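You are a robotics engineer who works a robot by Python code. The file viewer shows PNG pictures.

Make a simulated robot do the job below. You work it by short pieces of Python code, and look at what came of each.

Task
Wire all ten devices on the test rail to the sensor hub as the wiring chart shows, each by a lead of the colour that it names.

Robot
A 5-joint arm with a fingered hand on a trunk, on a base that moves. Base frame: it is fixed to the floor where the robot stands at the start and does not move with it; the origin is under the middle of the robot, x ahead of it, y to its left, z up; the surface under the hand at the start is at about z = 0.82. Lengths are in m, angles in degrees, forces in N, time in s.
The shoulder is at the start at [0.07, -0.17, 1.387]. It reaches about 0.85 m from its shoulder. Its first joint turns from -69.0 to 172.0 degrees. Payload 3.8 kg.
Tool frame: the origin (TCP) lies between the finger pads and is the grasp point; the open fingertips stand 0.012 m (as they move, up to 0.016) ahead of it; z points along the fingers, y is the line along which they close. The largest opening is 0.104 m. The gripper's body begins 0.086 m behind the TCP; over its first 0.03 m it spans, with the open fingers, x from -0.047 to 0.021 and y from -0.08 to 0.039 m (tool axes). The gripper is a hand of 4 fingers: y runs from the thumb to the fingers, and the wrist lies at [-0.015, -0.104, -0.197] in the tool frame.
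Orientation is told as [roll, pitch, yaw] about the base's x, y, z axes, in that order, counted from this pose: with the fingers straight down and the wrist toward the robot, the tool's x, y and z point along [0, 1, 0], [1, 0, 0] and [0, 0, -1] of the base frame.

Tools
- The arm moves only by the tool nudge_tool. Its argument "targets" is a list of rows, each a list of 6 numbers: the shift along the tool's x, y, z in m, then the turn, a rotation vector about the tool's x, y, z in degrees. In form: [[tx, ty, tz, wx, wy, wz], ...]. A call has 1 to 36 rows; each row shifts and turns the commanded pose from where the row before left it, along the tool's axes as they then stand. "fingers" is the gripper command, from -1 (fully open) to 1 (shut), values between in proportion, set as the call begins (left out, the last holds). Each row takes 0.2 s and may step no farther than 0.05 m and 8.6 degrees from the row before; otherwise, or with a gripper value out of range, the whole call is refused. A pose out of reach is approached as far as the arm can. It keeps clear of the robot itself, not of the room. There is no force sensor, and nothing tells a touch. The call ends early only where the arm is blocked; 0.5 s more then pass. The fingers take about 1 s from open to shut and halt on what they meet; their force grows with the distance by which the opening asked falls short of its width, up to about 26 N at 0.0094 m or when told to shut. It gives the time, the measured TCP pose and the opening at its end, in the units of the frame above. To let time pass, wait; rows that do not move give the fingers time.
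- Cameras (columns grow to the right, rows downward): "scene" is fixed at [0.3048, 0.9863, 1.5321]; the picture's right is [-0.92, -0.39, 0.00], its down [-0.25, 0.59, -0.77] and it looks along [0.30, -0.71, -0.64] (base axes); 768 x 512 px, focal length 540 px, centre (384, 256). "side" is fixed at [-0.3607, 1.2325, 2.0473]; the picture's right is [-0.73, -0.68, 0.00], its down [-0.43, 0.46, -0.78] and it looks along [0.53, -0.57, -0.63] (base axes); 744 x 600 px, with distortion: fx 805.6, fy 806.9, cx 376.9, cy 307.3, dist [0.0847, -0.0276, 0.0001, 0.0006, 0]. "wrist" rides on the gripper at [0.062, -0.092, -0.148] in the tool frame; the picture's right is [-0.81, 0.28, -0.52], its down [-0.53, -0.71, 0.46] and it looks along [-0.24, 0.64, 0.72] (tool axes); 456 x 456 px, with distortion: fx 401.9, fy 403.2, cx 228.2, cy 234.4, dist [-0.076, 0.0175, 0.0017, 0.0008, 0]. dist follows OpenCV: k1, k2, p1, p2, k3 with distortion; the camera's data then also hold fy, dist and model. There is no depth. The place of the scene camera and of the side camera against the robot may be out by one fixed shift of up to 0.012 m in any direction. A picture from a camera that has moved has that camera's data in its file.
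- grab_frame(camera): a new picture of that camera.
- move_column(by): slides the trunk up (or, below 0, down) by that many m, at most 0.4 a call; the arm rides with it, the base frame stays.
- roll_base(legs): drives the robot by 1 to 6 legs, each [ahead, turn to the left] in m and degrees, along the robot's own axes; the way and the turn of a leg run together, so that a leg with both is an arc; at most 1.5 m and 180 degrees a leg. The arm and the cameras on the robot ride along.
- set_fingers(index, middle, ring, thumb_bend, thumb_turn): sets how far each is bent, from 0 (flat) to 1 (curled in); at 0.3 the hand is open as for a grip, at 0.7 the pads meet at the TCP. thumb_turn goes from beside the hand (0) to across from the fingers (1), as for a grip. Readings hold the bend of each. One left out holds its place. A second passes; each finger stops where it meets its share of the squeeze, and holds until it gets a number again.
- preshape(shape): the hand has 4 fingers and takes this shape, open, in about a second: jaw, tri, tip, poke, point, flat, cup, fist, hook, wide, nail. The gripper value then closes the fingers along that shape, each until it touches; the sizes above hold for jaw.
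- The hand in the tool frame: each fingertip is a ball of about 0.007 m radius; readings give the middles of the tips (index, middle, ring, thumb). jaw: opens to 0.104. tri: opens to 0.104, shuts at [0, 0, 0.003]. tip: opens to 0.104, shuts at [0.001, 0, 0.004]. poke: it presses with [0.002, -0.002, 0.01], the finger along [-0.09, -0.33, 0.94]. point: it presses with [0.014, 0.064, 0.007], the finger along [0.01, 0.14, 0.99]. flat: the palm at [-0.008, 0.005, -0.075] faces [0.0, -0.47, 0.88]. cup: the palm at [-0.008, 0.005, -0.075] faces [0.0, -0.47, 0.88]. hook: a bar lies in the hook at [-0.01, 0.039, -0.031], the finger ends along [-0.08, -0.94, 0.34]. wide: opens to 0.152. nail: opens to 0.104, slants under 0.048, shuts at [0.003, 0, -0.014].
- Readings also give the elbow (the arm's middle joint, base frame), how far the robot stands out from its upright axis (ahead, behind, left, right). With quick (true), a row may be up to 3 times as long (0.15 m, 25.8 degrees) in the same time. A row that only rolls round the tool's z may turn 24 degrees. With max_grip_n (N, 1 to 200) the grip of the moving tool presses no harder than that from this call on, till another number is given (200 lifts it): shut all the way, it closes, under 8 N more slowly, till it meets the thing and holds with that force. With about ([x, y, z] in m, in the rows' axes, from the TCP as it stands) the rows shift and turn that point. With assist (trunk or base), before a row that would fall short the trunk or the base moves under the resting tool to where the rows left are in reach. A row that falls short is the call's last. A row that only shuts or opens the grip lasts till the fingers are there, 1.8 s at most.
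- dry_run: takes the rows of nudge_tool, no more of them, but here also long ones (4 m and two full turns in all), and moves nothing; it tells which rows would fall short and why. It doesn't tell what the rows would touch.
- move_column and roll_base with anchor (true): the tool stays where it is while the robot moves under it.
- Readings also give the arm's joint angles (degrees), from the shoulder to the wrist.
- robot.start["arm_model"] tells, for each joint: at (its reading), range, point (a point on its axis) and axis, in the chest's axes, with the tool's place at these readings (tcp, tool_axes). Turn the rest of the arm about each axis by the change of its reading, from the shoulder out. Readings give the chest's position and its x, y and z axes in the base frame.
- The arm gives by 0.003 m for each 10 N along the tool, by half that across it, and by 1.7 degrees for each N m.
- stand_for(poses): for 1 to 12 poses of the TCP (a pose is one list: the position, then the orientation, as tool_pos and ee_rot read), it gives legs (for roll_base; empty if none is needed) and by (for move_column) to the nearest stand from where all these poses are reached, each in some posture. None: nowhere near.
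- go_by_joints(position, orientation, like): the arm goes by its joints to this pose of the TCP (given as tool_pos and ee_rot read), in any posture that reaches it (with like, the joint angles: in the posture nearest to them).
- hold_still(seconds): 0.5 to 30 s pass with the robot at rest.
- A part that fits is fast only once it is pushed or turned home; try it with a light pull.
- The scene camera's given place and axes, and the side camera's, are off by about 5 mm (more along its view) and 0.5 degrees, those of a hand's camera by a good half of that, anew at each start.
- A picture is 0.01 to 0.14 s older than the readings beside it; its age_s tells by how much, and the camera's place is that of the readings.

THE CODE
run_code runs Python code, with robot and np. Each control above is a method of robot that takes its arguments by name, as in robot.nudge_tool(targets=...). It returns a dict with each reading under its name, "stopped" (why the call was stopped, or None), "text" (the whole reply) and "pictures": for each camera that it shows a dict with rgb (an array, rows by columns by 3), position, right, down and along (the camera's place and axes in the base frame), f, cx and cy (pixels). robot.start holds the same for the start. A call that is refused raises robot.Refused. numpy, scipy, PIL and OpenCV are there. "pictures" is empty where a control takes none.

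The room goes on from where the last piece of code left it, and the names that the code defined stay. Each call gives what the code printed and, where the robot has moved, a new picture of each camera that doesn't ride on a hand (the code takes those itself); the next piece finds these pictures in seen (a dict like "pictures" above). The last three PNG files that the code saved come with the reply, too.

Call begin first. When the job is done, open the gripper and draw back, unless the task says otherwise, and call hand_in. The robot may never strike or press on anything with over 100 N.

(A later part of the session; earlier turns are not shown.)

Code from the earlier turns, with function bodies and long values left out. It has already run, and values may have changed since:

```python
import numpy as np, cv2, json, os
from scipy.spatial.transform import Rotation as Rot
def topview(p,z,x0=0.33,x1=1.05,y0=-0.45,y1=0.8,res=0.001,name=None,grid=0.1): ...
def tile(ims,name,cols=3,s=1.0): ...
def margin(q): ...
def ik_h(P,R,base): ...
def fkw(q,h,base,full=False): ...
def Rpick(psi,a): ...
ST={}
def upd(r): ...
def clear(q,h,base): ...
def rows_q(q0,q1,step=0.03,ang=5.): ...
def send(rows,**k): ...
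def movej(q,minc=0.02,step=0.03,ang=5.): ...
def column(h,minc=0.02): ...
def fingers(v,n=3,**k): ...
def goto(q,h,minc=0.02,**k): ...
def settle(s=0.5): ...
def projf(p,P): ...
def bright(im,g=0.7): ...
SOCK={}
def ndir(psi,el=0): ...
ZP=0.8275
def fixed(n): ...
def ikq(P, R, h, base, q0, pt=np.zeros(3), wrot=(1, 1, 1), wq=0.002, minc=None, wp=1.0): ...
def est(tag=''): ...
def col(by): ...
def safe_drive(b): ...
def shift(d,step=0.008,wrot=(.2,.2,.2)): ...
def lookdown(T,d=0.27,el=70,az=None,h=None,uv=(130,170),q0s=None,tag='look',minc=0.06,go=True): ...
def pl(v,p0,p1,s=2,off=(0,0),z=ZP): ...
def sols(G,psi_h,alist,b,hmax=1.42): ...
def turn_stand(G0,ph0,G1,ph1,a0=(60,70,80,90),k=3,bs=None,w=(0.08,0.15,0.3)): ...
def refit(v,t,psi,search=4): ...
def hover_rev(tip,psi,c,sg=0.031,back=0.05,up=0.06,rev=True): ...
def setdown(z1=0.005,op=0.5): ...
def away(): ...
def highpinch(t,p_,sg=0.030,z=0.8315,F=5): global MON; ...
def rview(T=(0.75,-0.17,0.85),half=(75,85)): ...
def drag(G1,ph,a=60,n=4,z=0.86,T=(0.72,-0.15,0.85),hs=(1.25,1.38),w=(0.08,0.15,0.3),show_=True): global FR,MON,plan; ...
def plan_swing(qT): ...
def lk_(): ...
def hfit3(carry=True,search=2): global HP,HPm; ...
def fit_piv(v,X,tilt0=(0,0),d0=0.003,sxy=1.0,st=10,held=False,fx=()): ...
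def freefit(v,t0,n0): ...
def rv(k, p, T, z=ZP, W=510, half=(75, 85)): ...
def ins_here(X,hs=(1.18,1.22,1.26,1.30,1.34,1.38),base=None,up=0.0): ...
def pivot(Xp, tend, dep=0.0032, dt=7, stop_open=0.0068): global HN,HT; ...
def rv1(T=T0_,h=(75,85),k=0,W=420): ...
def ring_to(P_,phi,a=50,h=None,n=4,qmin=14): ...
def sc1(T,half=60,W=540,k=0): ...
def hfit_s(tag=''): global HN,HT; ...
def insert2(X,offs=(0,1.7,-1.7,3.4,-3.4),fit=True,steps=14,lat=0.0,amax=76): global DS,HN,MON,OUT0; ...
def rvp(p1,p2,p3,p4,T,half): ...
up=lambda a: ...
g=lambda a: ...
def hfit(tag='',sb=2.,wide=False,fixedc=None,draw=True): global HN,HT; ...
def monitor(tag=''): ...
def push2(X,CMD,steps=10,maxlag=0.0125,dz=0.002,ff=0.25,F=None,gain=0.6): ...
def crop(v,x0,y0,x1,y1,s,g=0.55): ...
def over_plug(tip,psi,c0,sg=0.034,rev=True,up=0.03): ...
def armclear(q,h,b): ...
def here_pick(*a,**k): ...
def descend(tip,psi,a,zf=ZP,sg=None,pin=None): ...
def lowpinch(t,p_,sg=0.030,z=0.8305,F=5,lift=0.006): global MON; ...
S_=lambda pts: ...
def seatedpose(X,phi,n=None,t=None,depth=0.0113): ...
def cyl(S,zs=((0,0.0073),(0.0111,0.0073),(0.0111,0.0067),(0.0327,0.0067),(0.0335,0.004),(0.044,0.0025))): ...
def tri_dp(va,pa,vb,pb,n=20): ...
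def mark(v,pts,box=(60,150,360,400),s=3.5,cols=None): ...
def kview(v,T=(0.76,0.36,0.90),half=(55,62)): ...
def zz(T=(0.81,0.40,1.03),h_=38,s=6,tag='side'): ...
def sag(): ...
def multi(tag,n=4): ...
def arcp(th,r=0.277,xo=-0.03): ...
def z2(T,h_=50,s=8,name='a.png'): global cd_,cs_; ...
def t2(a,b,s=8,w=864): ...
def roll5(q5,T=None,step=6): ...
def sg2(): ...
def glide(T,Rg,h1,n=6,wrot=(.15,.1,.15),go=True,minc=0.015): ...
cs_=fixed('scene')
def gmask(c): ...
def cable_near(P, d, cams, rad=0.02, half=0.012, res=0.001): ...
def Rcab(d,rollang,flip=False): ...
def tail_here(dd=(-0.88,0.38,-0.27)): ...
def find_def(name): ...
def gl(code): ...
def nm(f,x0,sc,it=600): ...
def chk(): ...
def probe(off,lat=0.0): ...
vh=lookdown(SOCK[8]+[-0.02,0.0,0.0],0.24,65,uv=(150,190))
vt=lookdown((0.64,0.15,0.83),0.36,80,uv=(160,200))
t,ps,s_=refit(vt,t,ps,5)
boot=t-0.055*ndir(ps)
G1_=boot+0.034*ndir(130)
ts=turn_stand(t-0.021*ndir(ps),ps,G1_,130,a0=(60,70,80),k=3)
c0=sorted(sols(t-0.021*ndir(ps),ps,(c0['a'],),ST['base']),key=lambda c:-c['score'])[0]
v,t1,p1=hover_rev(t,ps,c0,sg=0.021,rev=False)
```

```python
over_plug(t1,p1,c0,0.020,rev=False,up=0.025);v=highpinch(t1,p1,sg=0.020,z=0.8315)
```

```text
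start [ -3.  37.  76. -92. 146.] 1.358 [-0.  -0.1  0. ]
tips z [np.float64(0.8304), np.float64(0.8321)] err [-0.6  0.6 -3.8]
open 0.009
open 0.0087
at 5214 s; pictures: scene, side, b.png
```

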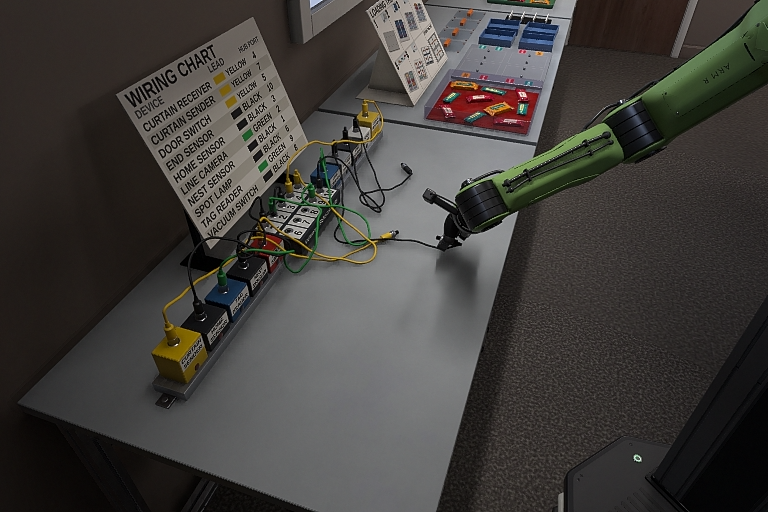

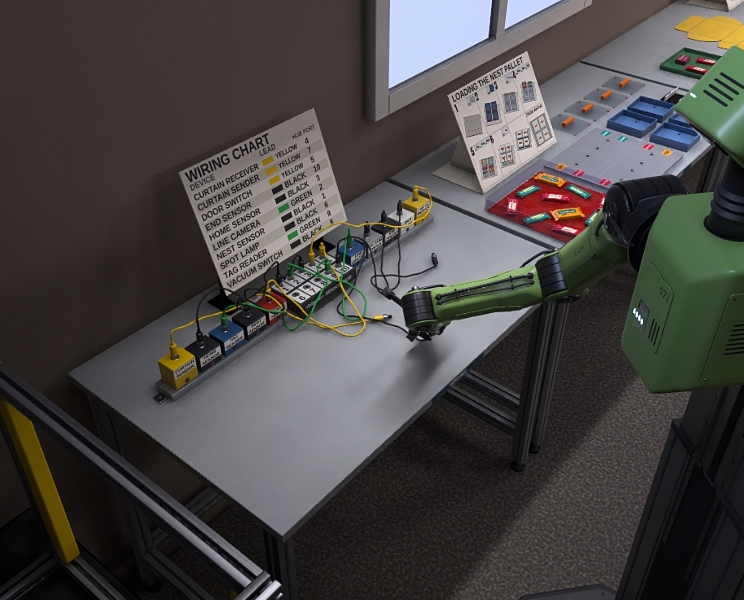

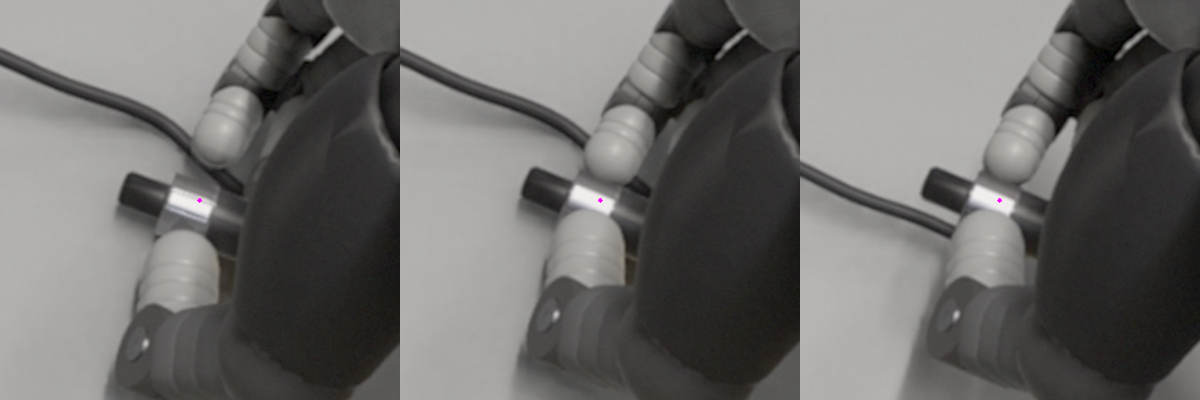

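```python
fingers(1.0,2,max_grip_n=10);v=drag([0.487,0.183],70,a=70,n=4,z=0.85,T=(0.55,0.15,0.85),hs=(1.28,1.36),show_=False)
v=drag([0.452,0.178],135,a=70,n=4,z=0.85,T=(0.55,0.15,0.85),hs=(1.28,1.36),show_=False);i0=cv2.resize(bright(v['rgb'],0.6),(600,600));setdown();v=est();tile([i0,cv2.resize(bright(v['rgb'],0.6),(600,600))]+rview((0.55,0.15,0.85),(80,80))[:1],'b.png',3,0.85)
```

```text
[-35.  53.  98. -47. 119.] 1.336 [ 0.  0. -0.] 0.0
open 0.0082 [0.485 0.184 0.851]
[-53.  75.  86.  15.  94.] 1.301 [ 0.  0. -0.] 0.0
open 0.0077 [0.451 0.177 0.852]
at 5241 s; pictures: scene, side, b.png
```

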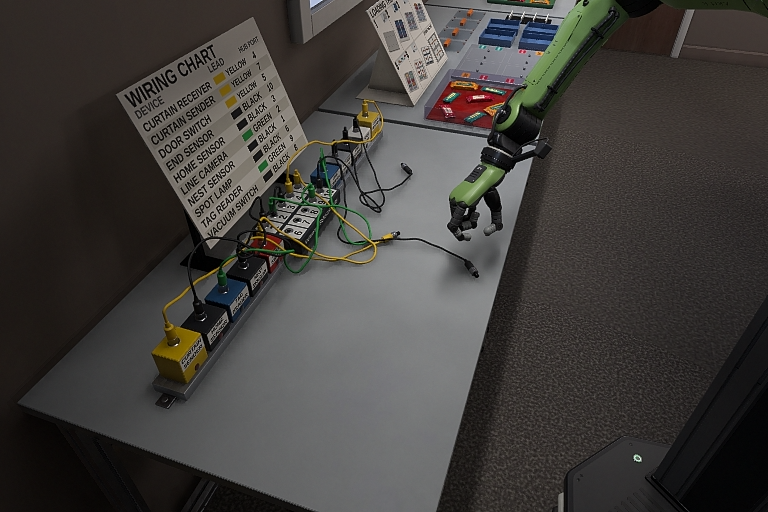

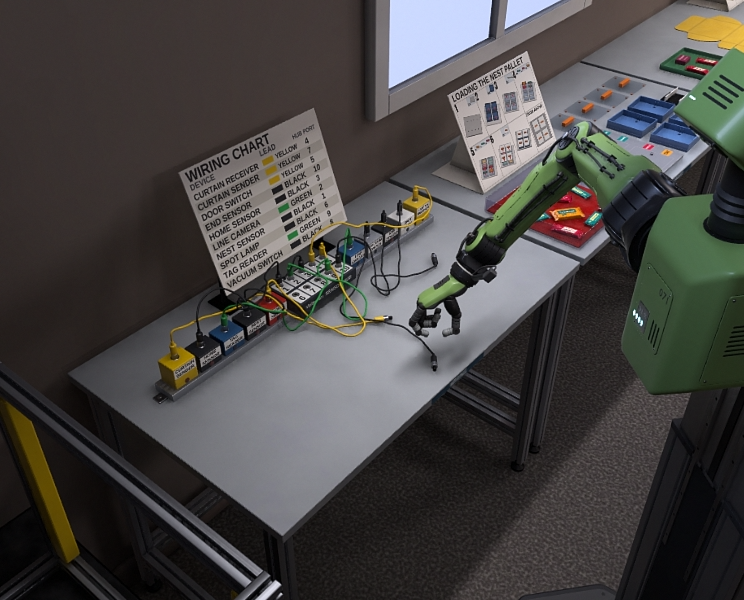

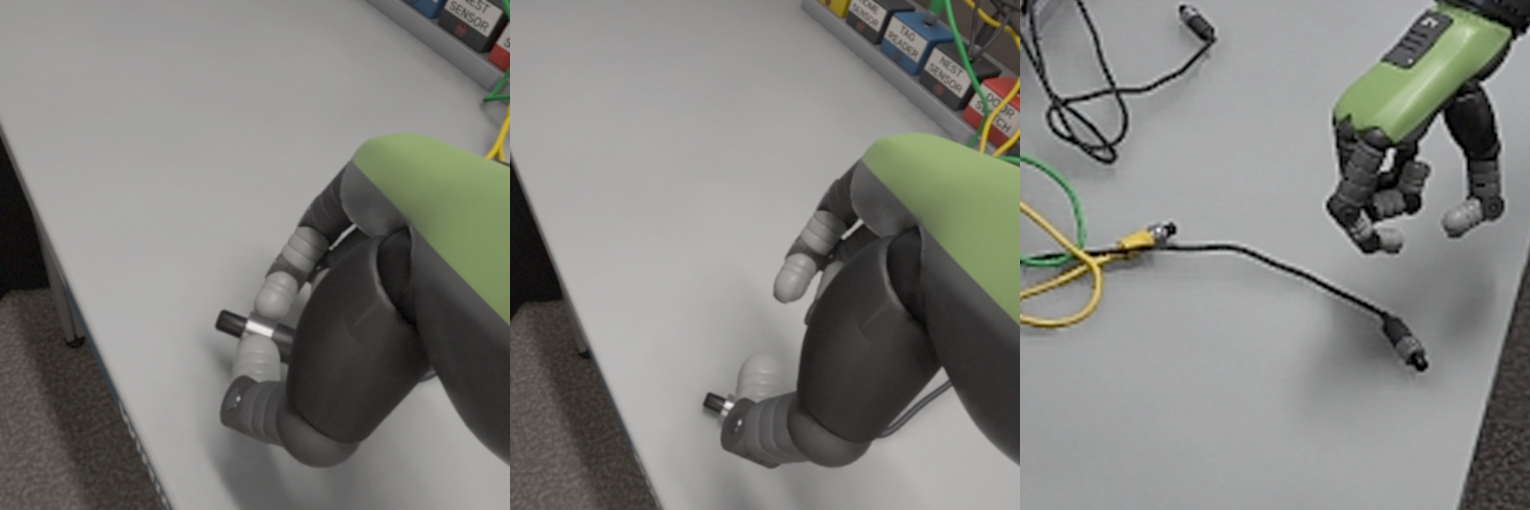

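```python
O=z2((0.80,0.19,0.895),40,10.8)
```

```text
org [270.7177 165.9169] [280.4688 237.5492]
at 5241 s; pictures: a.png
```

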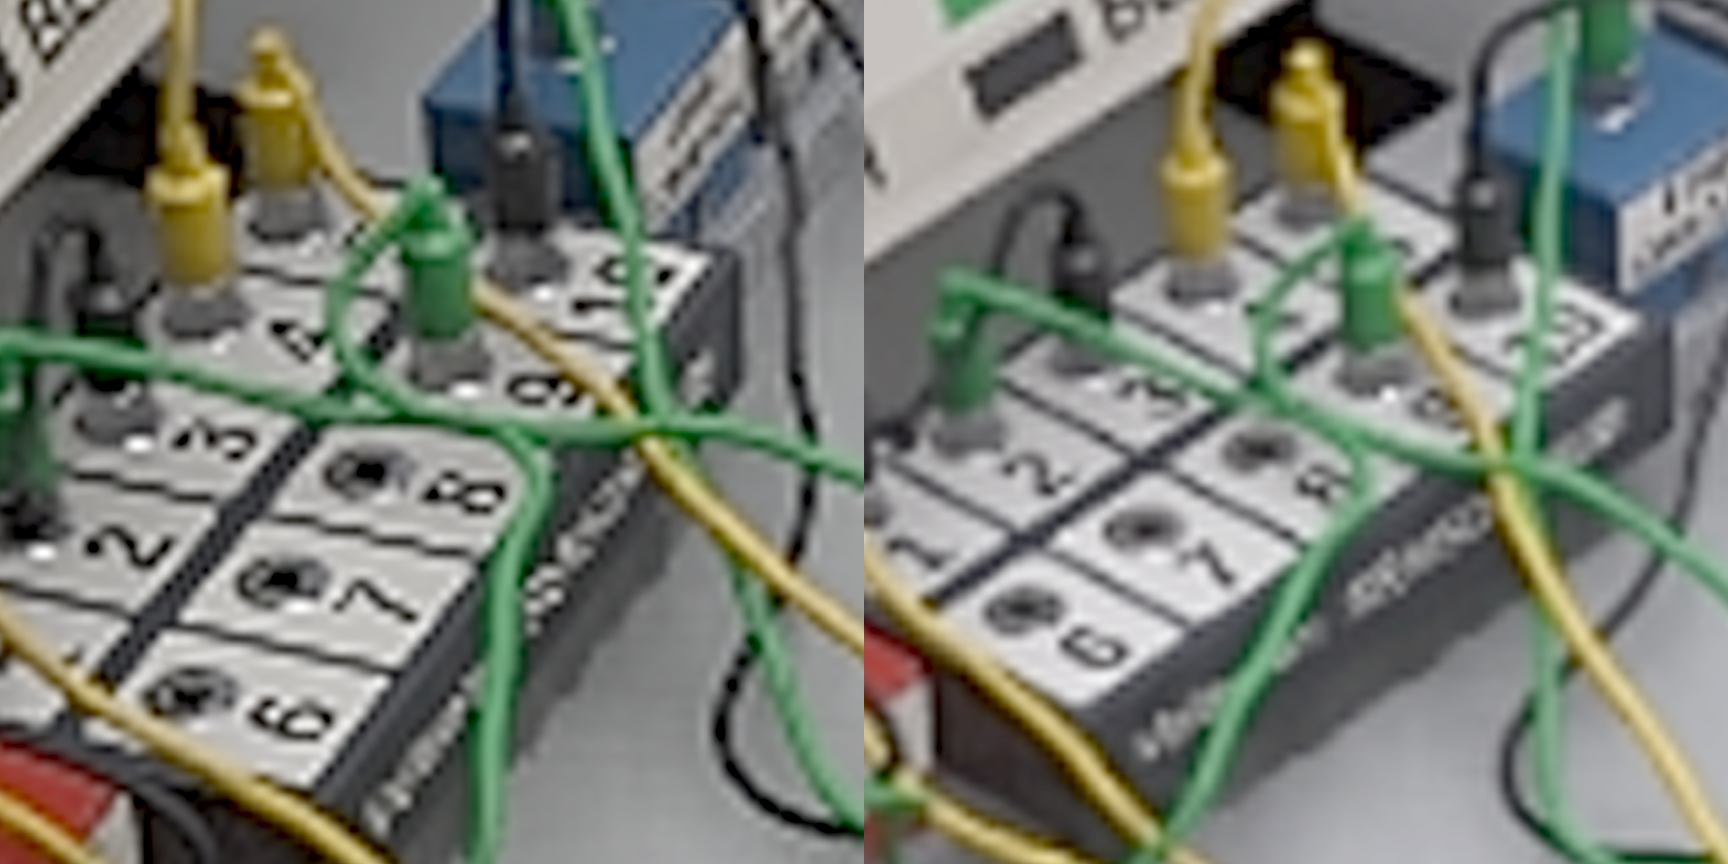

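```python
pa=[np.array(p_)/2.4 for p_ in ((700,290),(620,345),(530,395),(450,450),(370,510),(290,570),(230,630),(150,660))]
pb=[np.array(p_)/10.8+O[0] for p_ in ((-20,345),(70,352),(170,378),(300,405),(400,412),(520,432),(640,430),(760,435),(860,475))]
G2T=tri_dp(vh,pa,cs_,pb)
pa=[np.array(p_)/2.4 for p_ in ((533,630),(533,560),(510,505),(450,475),(380,463),(300,452),(265,390),(230,300),(170,200),(100,70))]
pb=[np.array(p_)/10.8+O[0] for p_ in ((425,190),(380,235),(338,295),(342,355),(400,405),(500,428),(540,470),(520,550),(500,650),(490,760),(487,860),(470,960))]
G1T=tri_dp(vh,pa,cs_,pb)
for k in (8,7,6):
    for n_,C_ in (('G2',G2T),('G1',G1T)):
        D=np.vstack([np.linspace(C_[i],C_[i+1],20) for i in range(len(C_)-1)]);d=np.linalg.norm(D[:,:2]-SOCK[k][:2],axis=1);print(k,n_,round(d.min(),4),np.round(D[d.argmin()],3))
```

```text
[292. 121.] [0.873 0.222 0.916] e 0.0 4 L 0.000
[258. 144.] [0.856 0.209 0.908] e 0.2 30 L 0.023
[221. 165.] [0.836 0.197 0.899] e 0.1 52 L 0.048
[188. 188.] [0.817 0.184 0.892] e 0.2 74 L 0.072
[154. 212.] [0.801 0.17  0.884] e 0.1 94 L 0.095
[121. 238.] [0.782 0.157 0.879] e 0.0 114 L 0.119
[ 96. 262.] [0.768 0.143 0.873] e 0.1 130 L 0.139
[ 62. 275.] [0.75  0.139 0.872] e 0.2 146 L 0.158
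[222. 262.] [0.827 0.144 0.914] e 0.0 4 L 0.000
[222. 233.] [0.832 0.159 0.907] e 0.1 29 L 0.017
[212. 210.] [0.831 0.171 0.898] e 0.0 52 L 0.032
[188. 198.] [0.817 0.178 0.892] e 0.1 75 L 0.048
[158. 193.] [0.798 0.183 0.894] e 0.1 92 L 0.068
[125. 188.] [0.78  0.187 0.891] e 0.0 116 L 0.086
[110. 162.] [0.775 0.2   0.886] e 0.0 134 L 0.101
[ 96. 125.] [0.77  0.218 0.881] e 0.4 152 L 0.121
[71. 83.] [0.763 0.239 0.868] e 0.1 175 L 0.146
[42. 29.] [0.751 0.264 0.866] e 0.0 195 L 0.174
8 G2 0.0047 [0.818 0.185 0.892]
8 G1 0.0047 [0.819 0.177 0.893]
7 G2 0.0278 [0.835 0.196 0.898]
7 G1 0.04 [0.809 0.18  0.893]
6 G2 0.0613 [0.848 0.205 0.904]
6 G1 0.0566 [0.763 0.238 0.869]
at 5241 s; pictures: none, as the robot has not moved
```

```python
safe_drive((0.07,0.33,28)); print(ST['base']); goto([-20,60,100,-40,40],1.44,0.03); r=upd(robot.preshape(shape='point')); print(r['fingertips'],r['bend'])
FT=np.array(r['fingertips'][0])
for ph in (70,90,110):
  for tl in (0,15,30):
    R_=Rpick(ph,90)@Rot.from_euler('x',-tl,degrees=True).as_matrix()
    for h_,q_,sl in ik_h(np.array([0.81,0.18,0.883])-R_@FT,R_,ST['base']):
        if 1.15<h_<1.43 and margin(q_)>5: print(ph,tl,round(h_,3),np.round(q_),np.round(R_[:,2],2),round(clear(q_,h_,ST['base']),3))
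```

```text
[ 0.0661  0.327  28.4436]
[[0.0138, 0.0666, -0.0015], [-0.0096, -0.0075, -0.0524], [-0.0259, -0.0097, -0.0566], [0.0177, 0.0326, -0.0272]] [0.25, 0.96, 0.96, 1.0, 0.64]
70 0 1.396 [ 14.  27.  73. -62.  48.] [ 0.  0. -1.] 0.026
70 15 1.157 [ 14.  39. 109. -89.  51.] [ 0.24 -0.09 -0.97] 0.02
90 15 1.43 [  6.  29.  64. -25.  38.] [ 0.26  0.   -0.97] 0.022
90 15 1.205 [-59. 127. 105. -43. 149.] [ 0.26  0.   -0.97] 0.023
90 30 1.15 [ -7.  57. 111. -52.  64.] [ 0.5   0.   -0.87] 0.015
110 0 1.227 [-57. 123.  88.  -4. 129.] [-0.  0. -1.] 0.021
110 15 1.163 [-40. 106.  99. -16. 111.] [ 0.24  0.09 -0.97] 0.019
at 5251 s; pictures: scene, side
```

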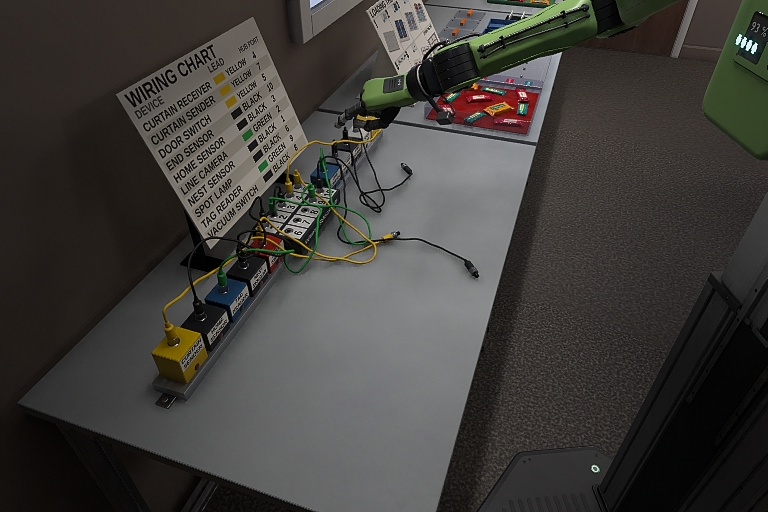

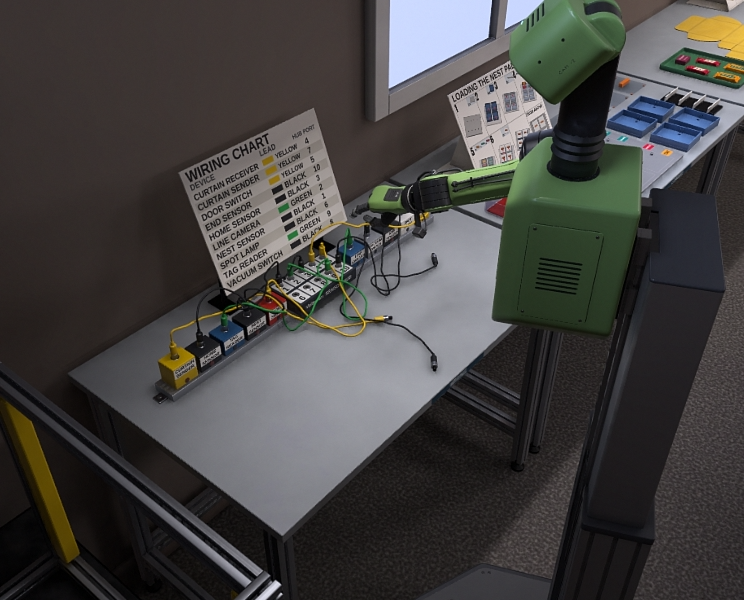

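```python
def ftip(v): return v['Pm']+v['Rm']@v['tips'][0]
def fmove(T,step=0.004):
    v=est();d=np.array(T)-ftip(v);q=ST['q'].copy();P,R=fkw(q,ST['h'],ST['base']);m=v['tips'][0];P=P+R@m;k=int(np.linalg.norm(d)/step)+1;rows=[]
    for j in range(1,k+1):
        qn,ep,er=ikq(P+d*j/k,R,ST['h'],ST['base'],q,pt=m,wrot=(.3,.3,.05),wq=0.03);assert np.linalg.norm(ep)<2;rows+=list(rows_q(q,qn,0.03,3));q=qn
    r=send(rows);assert not r['stopped'];settle();v=est();print('ftip',np.round(ftip(v),4),np.round(ST['q']));return v
R_=Rpick(70,90);Ps=np.array([0.808,0.204,0.883]);h_,q_,sl=[s_ for s_ in ik_h(Ps-R_@FT,R_,ST['base']) if 1.3<s_[0]<1.44][0];print(h_,q_)
column(1.485);r=movej(q_,0.01);col(h_+0.045-ST['h']);settle();v=est();print(np.round(ftip(v),4))
tile([mark(v,np.vstack([G2T,G1T,[Ps],[ftip(v)],[SOCK[8]]]),(60,60,400,400),2.5,cols=[(255,0,255)]*len(G2T)+[(0,0,255)]*len(G1T)+[(255,0,0),(255,255,0),(0,255,255)]),cv2.resize(zz((0.80,0.19,0.9),45,8,'scene'),(850,850))],'a.png',2)
```

```text
1.3446269453440622 [ 14.9753  27.2513  83.2509 -72.9461  47.3138]
[0.8019 0.2051 0.9276]
at 5257 s; pictures: scene, side, a.png
```

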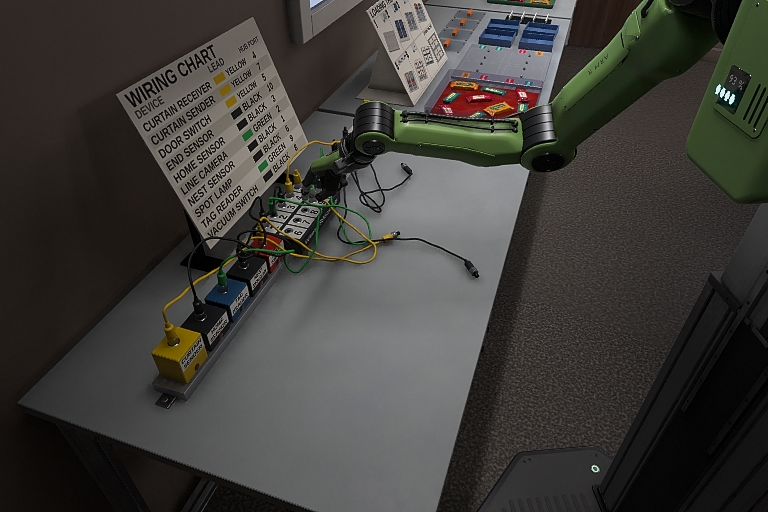

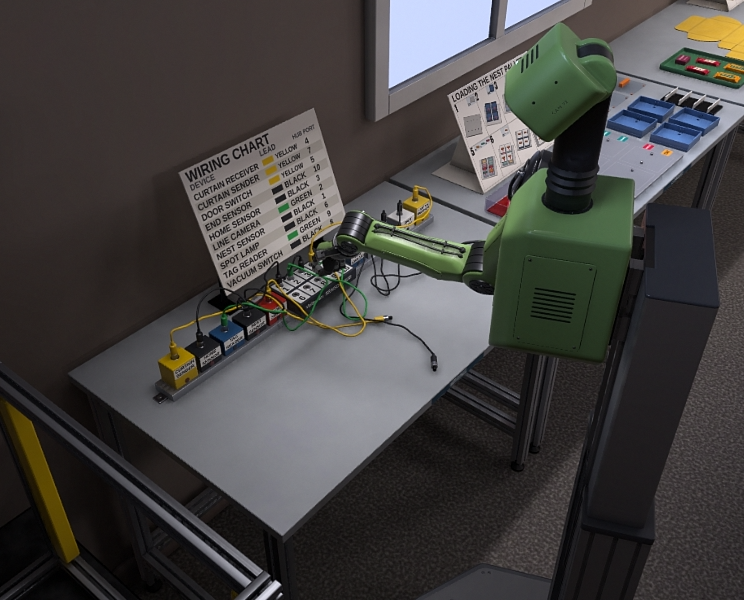

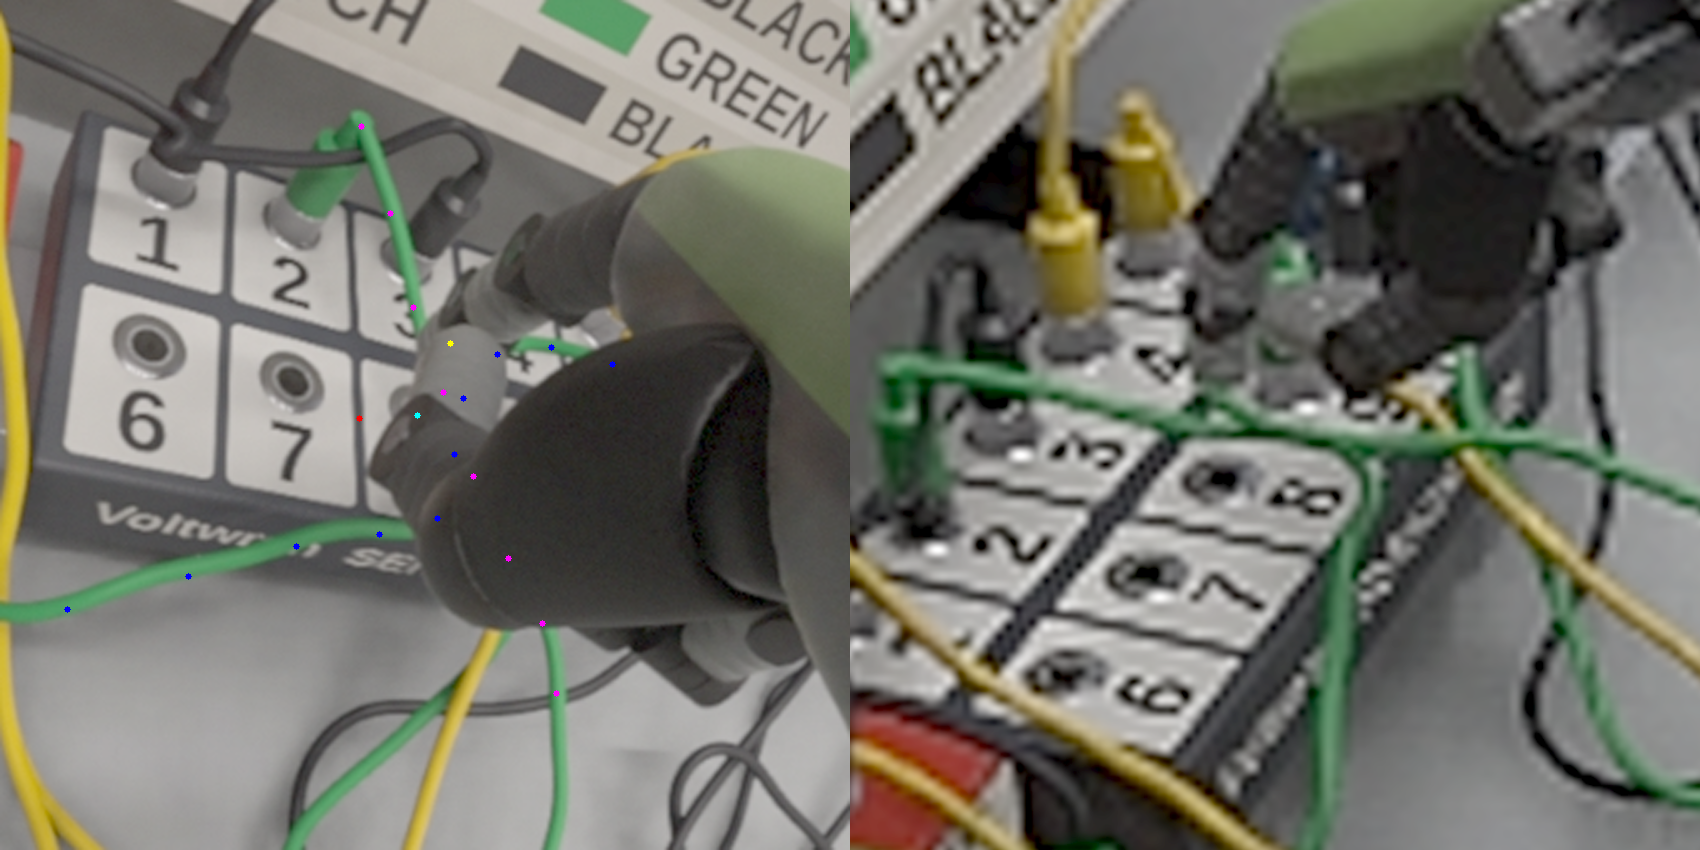

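```python
v=fmove([0.808,0.204,ftip(v)[2]]);col(0.8835-ftip(v)[2]);settle();v=est();print(np.round(ftip(v),4),v['tips'][0]);IM=[zz((0.80,0.18,0.9),40,7,'scene')]
v=fmove([0.820,0.185,0.8835]);v=fmove([0.820,0.166,0.8835]);IM+=[zz((0.80,0.18,0.9),40,7,'scene')]
v=fmove([0.800,0.155,0.8835]);v=fmove([0.783,0.140,0.8835]);IM+=[zz((0.80,0.18,0.9),40,7,'scene')];robot.hold_still(seconds=2)
v=fmove([0.790,0.175,0.886]);col(0.06);settle();v=est();IM+=[zz((0.80,0.18,0.9),40,7,'scene'),zz((0.80,0.18,0.9),40,7,'side'),cv2.resize(crop(v,60,60,400,400,2),(560,560))];tile(IM,'a.png',3)
```

```text
ftip [0.8084 0.2047 0.9276] [ 16.  27.  82. -73.  47.]
[0.8082 0.2044 0.8833] [ 0.0128  0.063  -0.0002]
ftip [0.8196 0.1873 0.8827] [ 18.  28.  79. -72.  48.]
ftip [0.82   0.1646 0.8835] [ 17.  30.  78. -73.  51.]
ftip [0.799  0.1538 0.8835] [ 13.  31.  83. -76.  55.]
ftip [0.7835 0.1421 0.8834] [ 10.  32.  87. -78.  59.]
ftip [0.7911 0.1736 0.8862] [ 12.  30.  87. -77.  53.]
at 5276 s; pictures: scene, side, a.png
```

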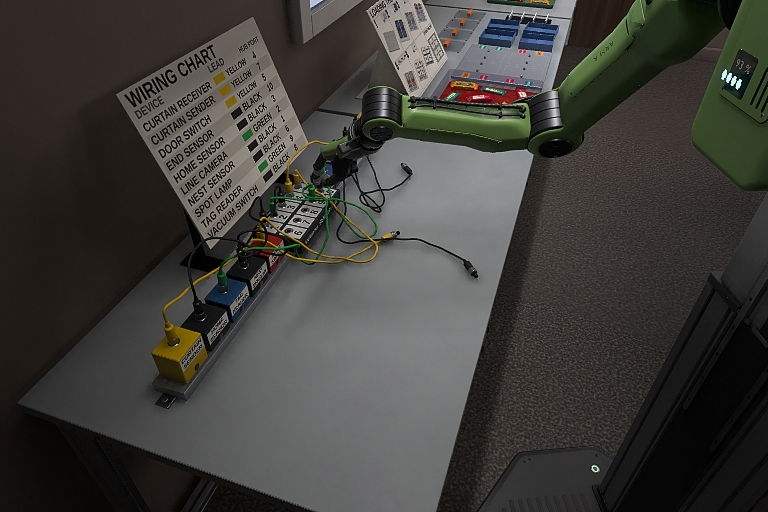

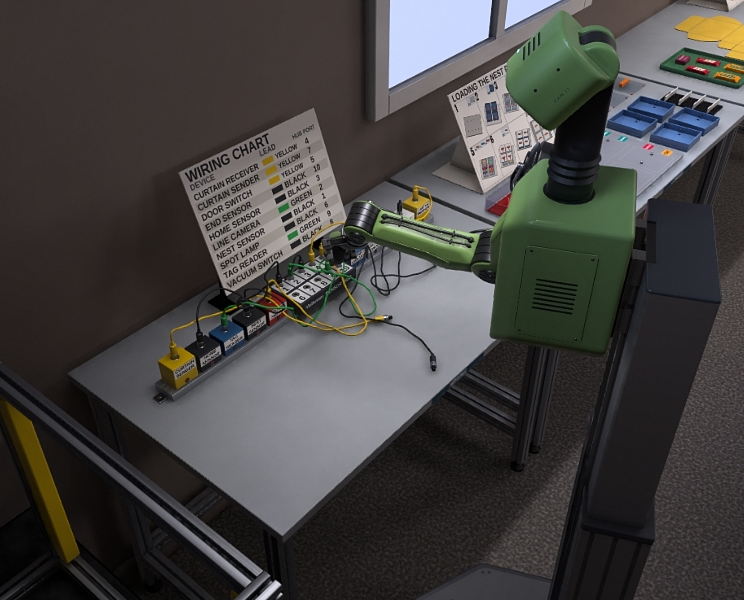

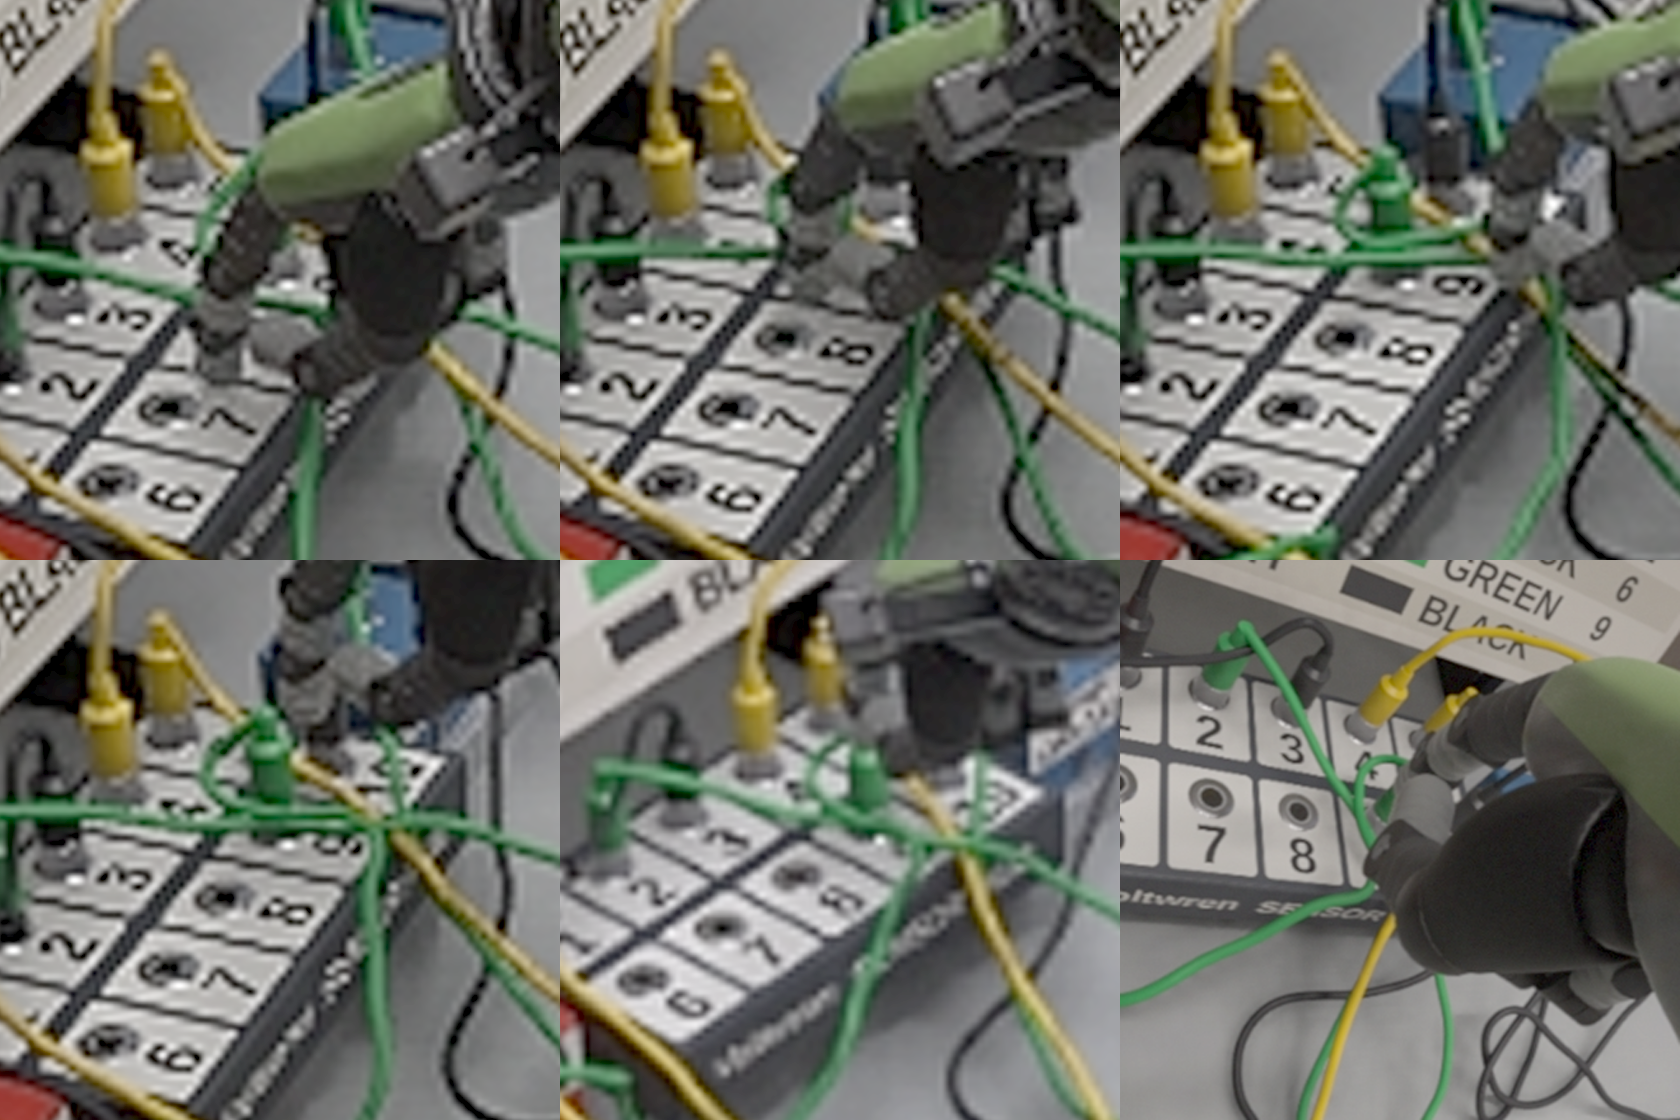

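```python
cs_=fixed('scene');os_=projf(cs_,np.array((0.80,0.18,0.9)))[0]-40
pa=[(np.array(p_)-[1120,560])/560*340+60 for p_ in ((1247,630),(1282,690),(1320,755),(1340,787),(1358,817),(1372,850))]
pb=[(np.array(p_)-[0,560])/7+os_ for p_ in ((-60,812),(0,812),(100,815),(200,825),(300,826),(400,822))]
G2T=tri_dp(v,pa,cs_,pb);D=np.vstack([np.linspace(G2T[i],G2T[i+1],20) for i in range(len(G2T)-1)]);d=np.linalg.norm(D[:,:2]-SOCK[8][:2],axis=1);print(round(d.min(),4),np.round(D[d.argmin()],3))
```

```text
[137. 102.] [0.869 0.221 0.917] e 0.0 19 L 0.000
[158. 139.] [0.851 0.203 0.91 ] e 0.2 37 L 0.026
[181. 178.] [0.833 0.183 0.899] e 0.2 56 L 0.056
[194. 198.] [0.825 0.171 0.893] e 0.1 65 L 0.072
[204. 216.] [0.813 0.162 0.891] e 0.3 75 L 0.087
[213. 236.] [0.798 0.157 0.891] e 0.0 85 L 0.102
0.0087 [0.828 0.176 0.896]
at 5276 s; pictures: none, as the robot has not moved
```

```python
v=fmove([0.818,0.203,ftip(v)[2]],0.008);col(0.887-ftip(v)[2]);settle();v=fmove([0.835,0.185,0.887]);v=fmove([0.845,0.168,0.887]);IM=[zz((0.80,0.18,0.9),40,7,'scene')];robot.hold_still(seconds=2)
v=fmove([0.815,0.190,0.888]);col(0.06);settle();v=fmove([0.79,0.165,ftip(v)[2]],0.008);IM+=[zz((0.80,0.18,0.9),40,7,'scene'),cv2.resize(crop(v,60,60,400,400,2),(560,560))];tile(IM,'a.png',3)
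def green_near(Xs,v,rad=0.02):
    s_=fixed('scene');d_=fixed('side');g=np.mgrid[-rad:rad:0.001,-rad:rad:0.001,0.004:0.05:0.001].reshape(3,-1).T+Xs;sc=np.ones(len(g))
    for c_ in (v,s_,d_):
        m=gmask(c_).astype(np.float32);uv=projf(c_,g);sc=np.minimum(sc,m[np.clip(np.round(uv[:,1]).astype(int),0,m.shape[0]-1),np.clip(np.round(uv[:,0]).astype(int),0,m.shape[1]-1)])
    gg=g[sc>0.22];d=np.linalg.norm(gg[:,:2]-Xs[:2],axis=1);i=np.argsort(d)[:6];print(np.round(d[i]*1000,1),np.round(gg[i],3))
green_near(SOCK[8],v)
```

```text
ftip [0.819  0.2029 0.9459] [ 18.  27.  80. -72.  46.]
ftip [0.8355 0.1844 0.8875] [ 20.  28.  75. -71.  47.]
ftip [0.8441 0.1696 0.8878] [ 22.  29.  71. -69.  48.]
ftip [0.8159 0.1892 0.8881] [ 17.  28.  80. -73.  49.]
ftip [0.7903 0.1658 0.8864] [ 10.  28.  77. -63.  52.]
[0. 0. 0. 0. 0. 1.] [[0.821 0.181 0.912]
 [0.821 0.181 0.908]
 [0.821 0.181 0.911]
 [0.821 0.181 0.909]
 [0.821 0.181 0.91 ]
 [0.821 0.18  0.911]]
at 5294 s; pictures: scene, side, a.png
```

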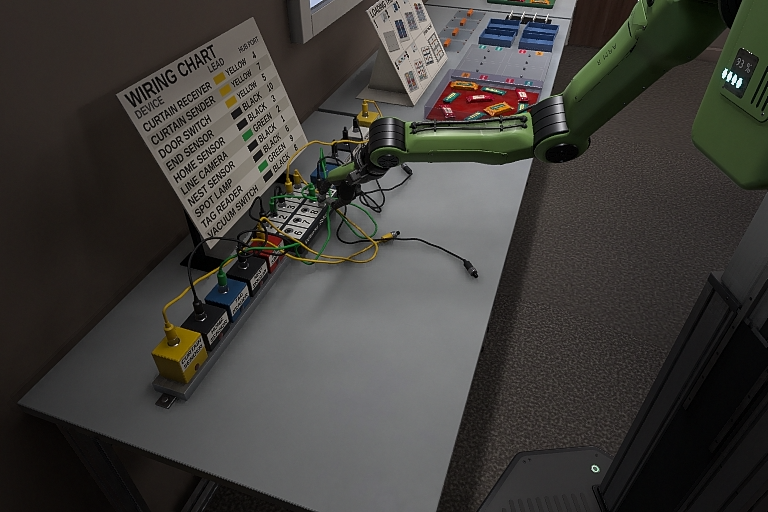

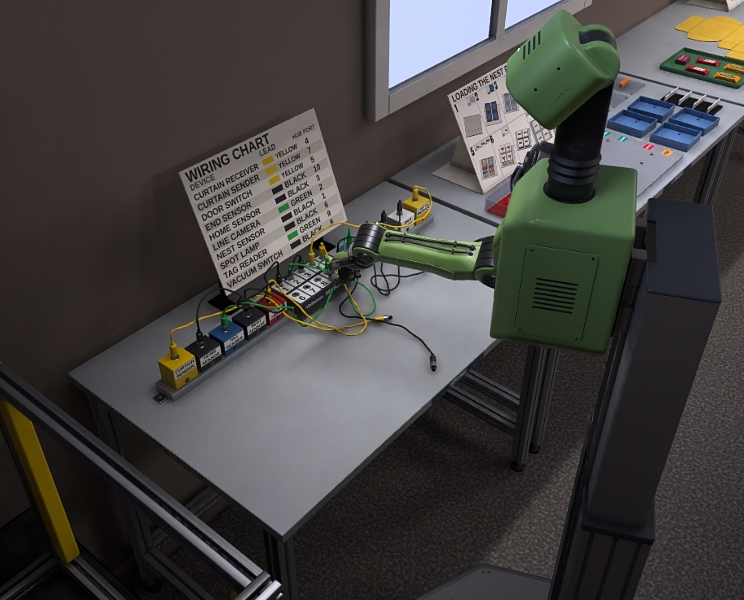

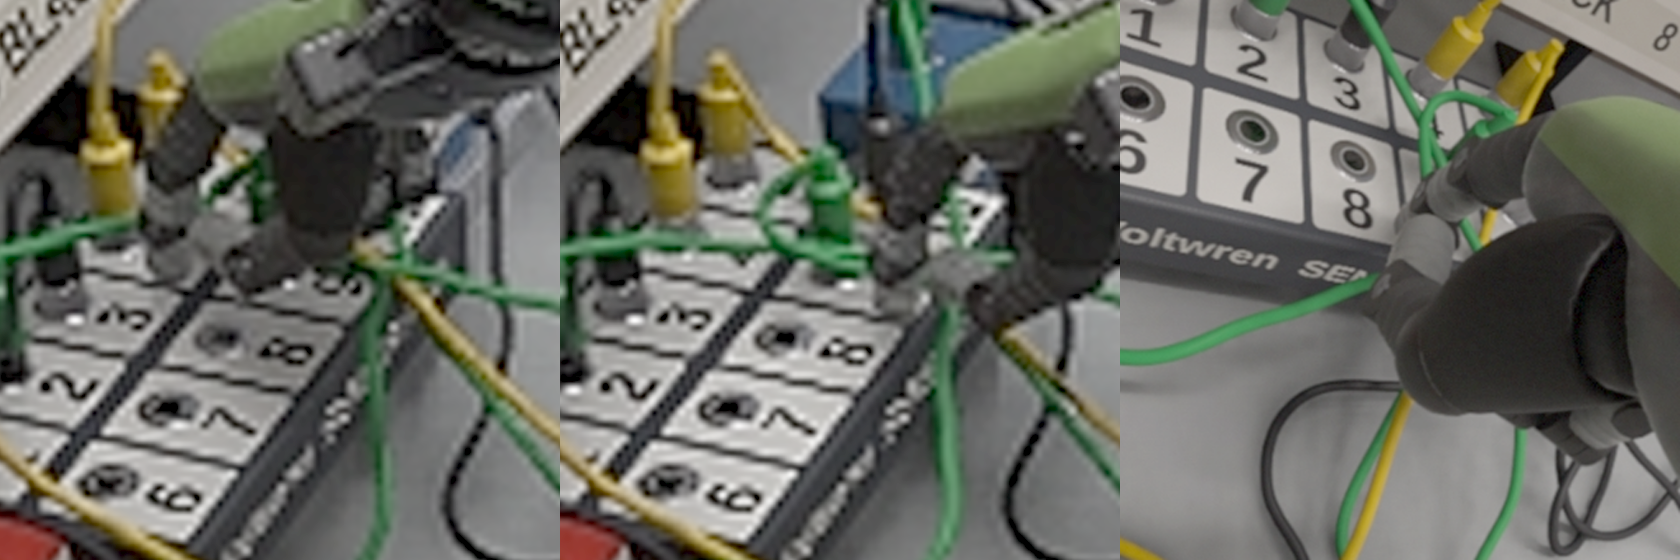

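```python
print(ST['h']);col(min(0.06,1.485-ST['h']));settle();v=est();v=fmove(ftip(v)+[0,-0.02,0.03],0.008);green_near(SOCK[8],v);O=z2((0.82,0.18,0.9),36,12);tile([crop(v,60,60,330,330,3.2)],'b.png',1)
```

```text
1.4056
ftip [0.7893 0.1452 0.9768] [ 10.  31.  82. -71.  56.]
[1.  1.4 1.4 2.  2.  2.2] [[0.821 0.18  0.914]
 [0.822 0.18  0.914]
 [0.82  0.18  0.915]
 [0.821 0.179 0.914]
 [0.821 0.179 0.913]
 [0.822 0.179 0.911]]
org [268.3928 163.2802] [281.6553 234.672 ]
at 5297 s; pictures: scene, side, a.png, b.png
```

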